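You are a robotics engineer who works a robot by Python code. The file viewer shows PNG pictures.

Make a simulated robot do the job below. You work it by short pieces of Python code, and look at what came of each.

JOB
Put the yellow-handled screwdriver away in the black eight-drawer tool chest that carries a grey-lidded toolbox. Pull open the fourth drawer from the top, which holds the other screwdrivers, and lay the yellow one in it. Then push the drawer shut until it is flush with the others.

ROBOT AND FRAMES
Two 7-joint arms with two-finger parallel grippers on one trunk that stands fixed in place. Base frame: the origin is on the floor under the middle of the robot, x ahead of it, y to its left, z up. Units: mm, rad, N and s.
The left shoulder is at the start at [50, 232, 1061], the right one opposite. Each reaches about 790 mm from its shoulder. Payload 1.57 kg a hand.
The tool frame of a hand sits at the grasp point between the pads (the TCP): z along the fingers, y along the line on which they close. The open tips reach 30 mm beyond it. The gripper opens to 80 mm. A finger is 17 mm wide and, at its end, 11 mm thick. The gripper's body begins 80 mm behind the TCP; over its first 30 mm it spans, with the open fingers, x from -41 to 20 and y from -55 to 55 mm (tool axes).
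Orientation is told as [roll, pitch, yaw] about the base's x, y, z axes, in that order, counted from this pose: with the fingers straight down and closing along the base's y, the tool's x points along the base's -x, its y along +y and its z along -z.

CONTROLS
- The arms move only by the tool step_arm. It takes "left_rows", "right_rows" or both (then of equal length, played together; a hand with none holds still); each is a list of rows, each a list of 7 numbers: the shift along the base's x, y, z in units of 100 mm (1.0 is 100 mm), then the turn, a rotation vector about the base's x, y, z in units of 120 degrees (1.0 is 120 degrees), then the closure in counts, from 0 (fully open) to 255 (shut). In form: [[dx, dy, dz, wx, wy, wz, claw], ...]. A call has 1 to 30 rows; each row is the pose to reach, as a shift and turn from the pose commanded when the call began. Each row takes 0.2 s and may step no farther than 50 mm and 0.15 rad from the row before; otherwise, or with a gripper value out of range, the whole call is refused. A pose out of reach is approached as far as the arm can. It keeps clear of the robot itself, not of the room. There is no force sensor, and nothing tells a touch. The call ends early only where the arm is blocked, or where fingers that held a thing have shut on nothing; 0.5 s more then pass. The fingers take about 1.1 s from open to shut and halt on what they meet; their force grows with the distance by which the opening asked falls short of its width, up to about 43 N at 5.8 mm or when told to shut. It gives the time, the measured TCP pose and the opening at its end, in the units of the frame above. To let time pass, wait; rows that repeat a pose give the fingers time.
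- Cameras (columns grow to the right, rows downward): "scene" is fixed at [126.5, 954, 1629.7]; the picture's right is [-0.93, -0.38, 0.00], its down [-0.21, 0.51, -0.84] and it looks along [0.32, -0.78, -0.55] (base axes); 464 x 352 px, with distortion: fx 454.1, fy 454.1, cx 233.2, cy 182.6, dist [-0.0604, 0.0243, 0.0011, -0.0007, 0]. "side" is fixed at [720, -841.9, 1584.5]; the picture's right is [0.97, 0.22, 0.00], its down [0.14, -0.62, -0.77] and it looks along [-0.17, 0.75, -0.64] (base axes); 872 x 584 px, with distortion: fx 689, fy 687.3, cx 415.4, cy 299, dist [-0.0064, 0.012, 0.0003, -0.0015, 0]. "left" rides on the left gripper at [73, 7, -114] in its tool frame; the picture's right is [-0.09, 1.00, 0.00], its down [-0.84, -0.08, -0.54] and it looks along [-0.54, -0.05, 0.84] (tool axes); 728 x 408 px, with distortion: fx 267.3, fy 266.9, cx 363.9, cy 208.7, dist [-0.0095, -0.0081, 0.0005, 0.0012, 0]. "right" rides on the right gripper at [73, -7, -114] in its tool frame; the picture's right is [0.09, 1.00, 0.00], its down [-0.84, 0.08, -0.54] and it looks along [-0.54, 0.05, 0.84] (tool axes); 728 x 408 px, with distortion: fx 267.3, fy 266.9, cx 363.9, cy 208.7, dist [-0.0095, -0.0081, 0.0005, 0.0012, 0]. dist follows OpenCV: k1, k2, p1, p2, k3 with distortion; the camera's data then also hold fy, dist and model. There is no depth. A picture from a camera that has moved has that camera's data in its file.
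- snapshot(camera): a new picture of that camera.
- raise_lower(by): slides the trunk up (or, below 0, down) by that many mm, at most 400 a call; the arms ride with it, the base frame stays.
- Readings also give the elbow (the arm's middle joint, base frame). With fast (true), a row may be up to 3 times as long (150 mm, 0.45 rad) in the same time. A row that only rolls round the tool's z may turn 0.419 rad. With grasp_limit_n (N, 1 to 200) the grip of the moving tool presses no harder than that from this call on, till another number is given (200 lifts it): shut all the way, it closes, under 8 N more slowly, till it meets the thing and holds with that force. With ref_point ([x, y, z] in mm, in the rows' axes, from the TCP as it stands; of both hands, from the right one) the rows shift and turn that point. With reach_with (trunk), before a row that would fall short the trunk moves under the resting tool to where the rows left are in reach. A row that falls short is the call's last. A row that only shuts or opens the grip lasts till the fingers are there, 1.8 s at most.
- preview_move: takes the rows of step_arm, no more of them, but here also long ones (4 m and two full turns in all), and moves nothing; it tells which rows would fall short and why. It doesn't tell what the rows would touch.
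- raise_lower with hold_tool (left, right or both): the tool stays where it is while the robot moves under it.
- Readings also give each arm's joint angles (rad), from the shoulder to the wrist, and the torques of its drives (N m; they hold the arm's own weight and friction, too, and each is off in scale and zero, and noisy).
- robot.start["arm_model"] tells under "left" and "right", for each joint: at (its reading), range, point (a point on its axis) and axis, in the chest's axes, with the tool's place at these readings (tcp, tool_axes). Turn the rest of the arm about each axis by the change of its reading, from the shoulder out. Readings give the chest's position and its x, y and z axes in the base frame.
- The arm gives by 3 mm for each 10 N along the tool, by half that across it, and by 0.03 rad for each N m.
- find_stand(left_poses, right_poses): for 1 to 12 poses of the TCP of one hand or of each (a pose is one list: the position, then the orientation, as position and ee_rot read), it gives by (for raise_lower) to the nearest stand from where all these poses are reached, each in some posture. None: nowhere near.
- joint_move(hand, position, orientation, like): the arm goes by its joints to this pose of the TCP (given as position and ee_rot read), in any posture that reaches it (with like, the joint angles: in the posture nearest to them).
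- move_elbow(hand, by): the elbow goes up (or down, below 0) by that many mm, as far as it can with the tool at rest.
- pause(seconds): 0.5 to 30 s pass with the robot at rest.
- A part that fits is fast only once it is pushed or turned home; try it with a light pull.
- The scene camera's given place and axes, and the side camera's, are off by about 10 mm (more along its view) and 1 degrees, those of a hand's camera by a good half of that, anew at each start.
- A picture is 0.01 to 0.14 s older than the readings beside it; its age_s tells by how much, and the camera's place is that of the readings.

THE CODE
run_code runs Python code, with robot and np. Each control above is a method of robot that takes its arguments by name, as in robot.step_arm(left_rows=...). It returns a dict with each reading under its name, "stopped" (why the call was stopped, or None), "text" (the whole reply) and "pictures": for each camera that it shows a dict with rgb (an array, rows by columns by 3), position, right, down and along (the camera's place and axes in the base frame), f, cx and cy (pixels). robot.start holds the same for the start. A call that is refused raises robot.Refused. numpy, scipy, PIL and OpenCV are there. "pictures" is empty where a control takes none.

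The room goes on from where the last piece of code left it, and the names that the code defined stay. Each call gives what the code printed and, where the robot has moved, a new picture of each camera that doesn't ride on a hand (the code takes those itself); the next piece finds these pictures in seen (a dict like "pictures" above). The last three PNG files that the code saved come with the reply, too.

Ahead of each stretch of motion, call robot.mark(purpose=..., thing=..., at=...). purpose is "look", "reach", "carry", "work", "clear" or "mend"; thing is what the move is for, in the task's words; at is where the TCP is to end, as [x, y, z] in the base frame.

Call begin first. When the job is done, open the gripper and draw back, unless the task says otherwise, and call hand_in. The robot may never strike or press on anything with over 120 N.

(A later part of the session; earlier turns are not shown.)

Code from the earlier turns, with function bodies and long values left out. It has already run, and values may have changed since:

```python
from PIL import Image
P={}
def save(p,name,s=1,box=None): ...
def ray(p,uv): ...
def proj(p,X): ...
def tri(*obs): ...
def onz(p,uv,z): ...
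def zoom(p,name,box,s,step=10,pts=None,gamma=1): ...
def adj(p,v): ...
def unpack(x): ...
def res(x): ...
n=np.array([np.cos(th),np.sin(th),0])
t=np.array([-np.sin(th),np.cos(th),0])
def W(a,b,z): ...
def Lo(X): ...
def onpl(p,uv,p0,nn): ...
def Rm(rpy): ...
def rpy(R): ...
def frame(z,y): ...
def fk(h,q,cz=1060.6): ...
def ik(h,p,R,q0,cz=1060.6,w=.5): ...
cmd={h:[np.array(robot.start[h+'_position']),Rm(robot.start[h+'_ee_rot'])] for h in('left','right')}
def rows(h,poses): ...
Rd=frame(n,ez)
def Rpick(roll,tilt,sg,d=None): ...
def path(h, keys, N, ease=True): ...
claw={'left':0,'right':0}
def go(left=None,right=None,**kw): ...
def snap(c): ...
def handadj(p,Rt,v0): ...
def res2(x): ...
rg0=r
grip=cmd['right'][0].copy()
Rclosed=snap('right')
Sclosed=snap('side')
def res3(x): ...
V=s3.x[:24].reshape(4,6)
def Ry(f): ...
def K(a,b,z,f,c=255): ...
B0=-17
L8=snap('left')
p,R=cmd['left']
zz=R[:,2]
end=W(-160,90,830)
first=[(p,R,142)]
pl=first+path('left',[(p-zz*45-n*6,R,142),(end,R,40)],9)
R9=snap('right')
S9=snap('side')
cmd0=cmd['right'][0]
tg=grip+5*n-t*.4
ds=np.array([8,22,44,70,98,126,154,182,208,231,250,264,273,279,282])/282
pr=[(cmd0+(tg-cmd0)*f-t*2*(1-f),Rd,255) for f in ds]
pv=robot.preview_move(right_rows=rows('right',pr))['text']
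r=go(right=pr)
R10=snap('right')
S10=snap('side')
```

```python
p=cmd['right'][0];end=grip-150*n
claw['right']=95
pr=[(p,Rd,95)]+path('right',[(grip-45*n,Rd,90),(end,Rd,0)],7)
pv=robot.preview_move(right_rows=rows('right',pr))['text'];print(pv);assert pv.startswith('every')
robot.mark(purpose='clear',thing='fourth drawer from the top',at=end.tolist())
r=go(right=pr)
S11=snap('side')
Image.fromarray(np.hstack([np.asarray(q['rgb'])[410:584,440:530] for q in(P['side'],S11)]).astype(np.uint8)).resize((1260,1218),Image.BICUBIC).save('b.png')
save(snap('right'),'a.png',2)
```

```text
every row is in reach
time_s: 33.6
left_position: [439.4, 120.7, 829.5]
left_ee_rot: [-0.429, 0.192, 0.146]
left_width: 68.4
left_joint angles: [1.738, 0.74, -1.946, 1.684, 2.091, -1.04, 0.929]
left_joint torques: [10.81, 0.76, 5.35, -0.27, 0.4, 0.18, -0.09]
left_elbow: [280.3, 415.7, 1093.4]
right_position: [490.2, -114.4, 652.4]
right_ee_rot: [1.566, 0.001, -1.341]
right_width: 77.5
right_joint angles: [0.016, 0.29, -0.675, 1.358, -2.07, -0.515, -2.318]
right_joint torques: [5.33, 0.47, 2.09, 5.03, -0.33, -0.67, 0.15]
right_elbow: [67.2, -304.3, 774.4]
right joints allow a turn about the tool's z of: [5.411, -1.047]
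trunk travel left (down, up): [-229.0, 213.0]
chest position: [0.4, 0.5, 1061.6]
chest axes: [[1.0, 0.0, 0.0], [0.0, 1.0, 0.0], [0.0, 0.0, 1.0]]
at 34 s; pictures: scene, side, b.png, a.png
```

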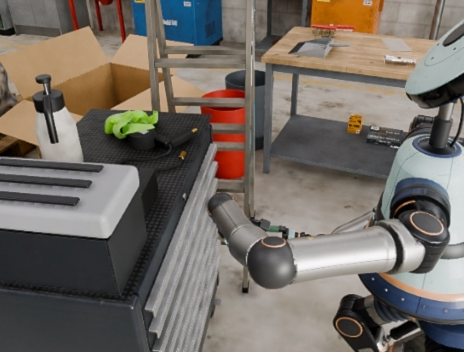

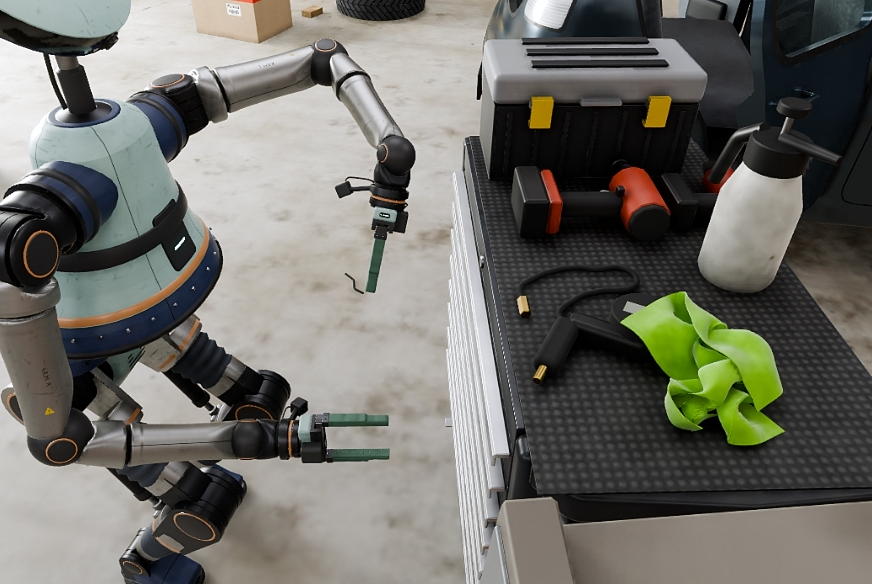

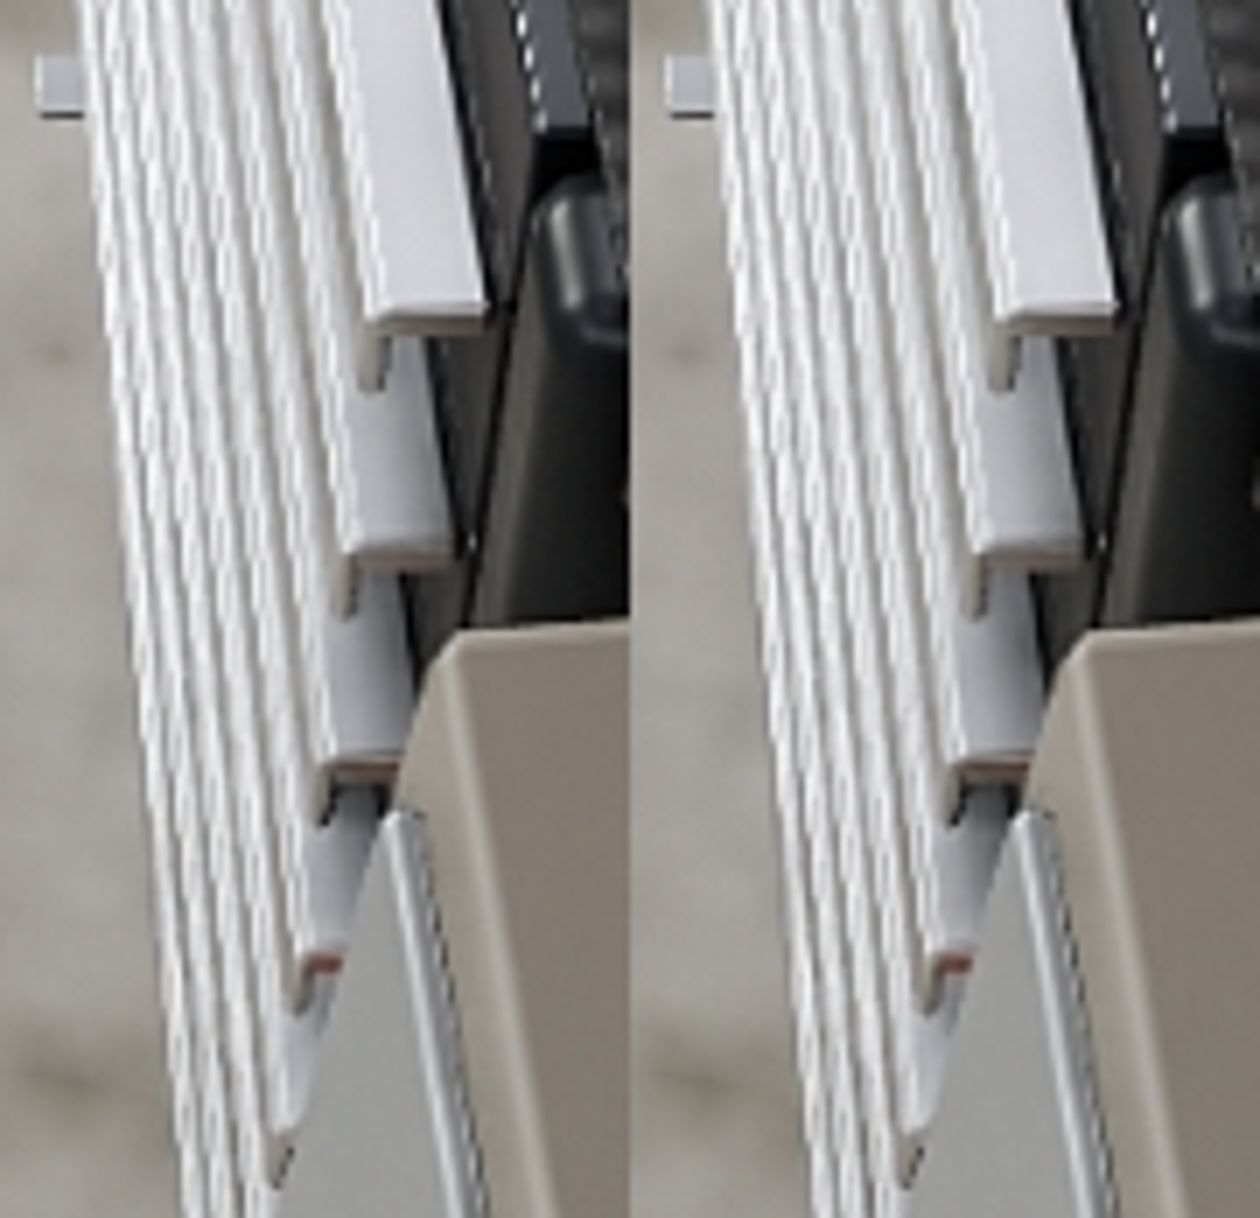

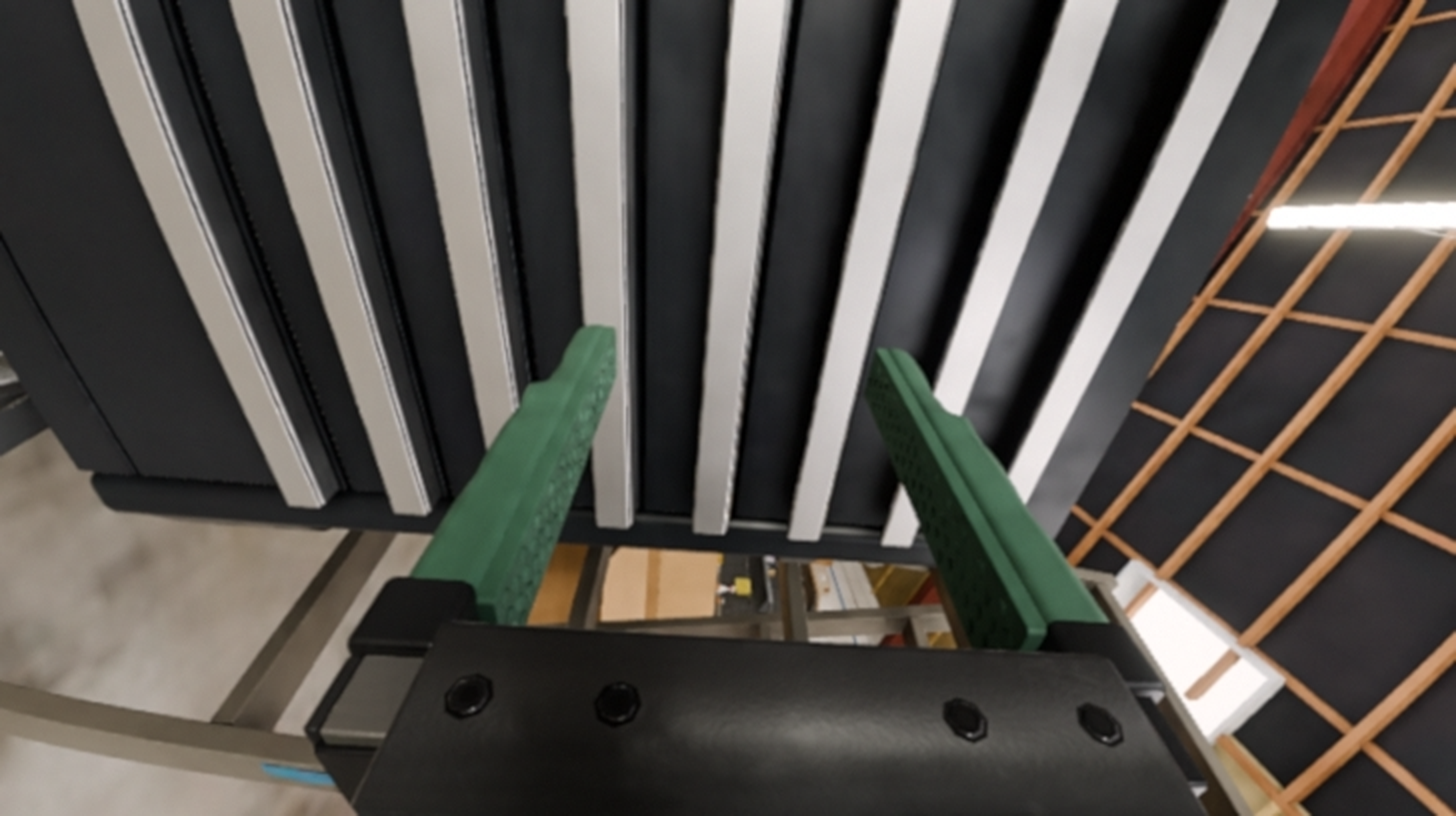

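Request:
hand_in()

```text
Handed in.
```

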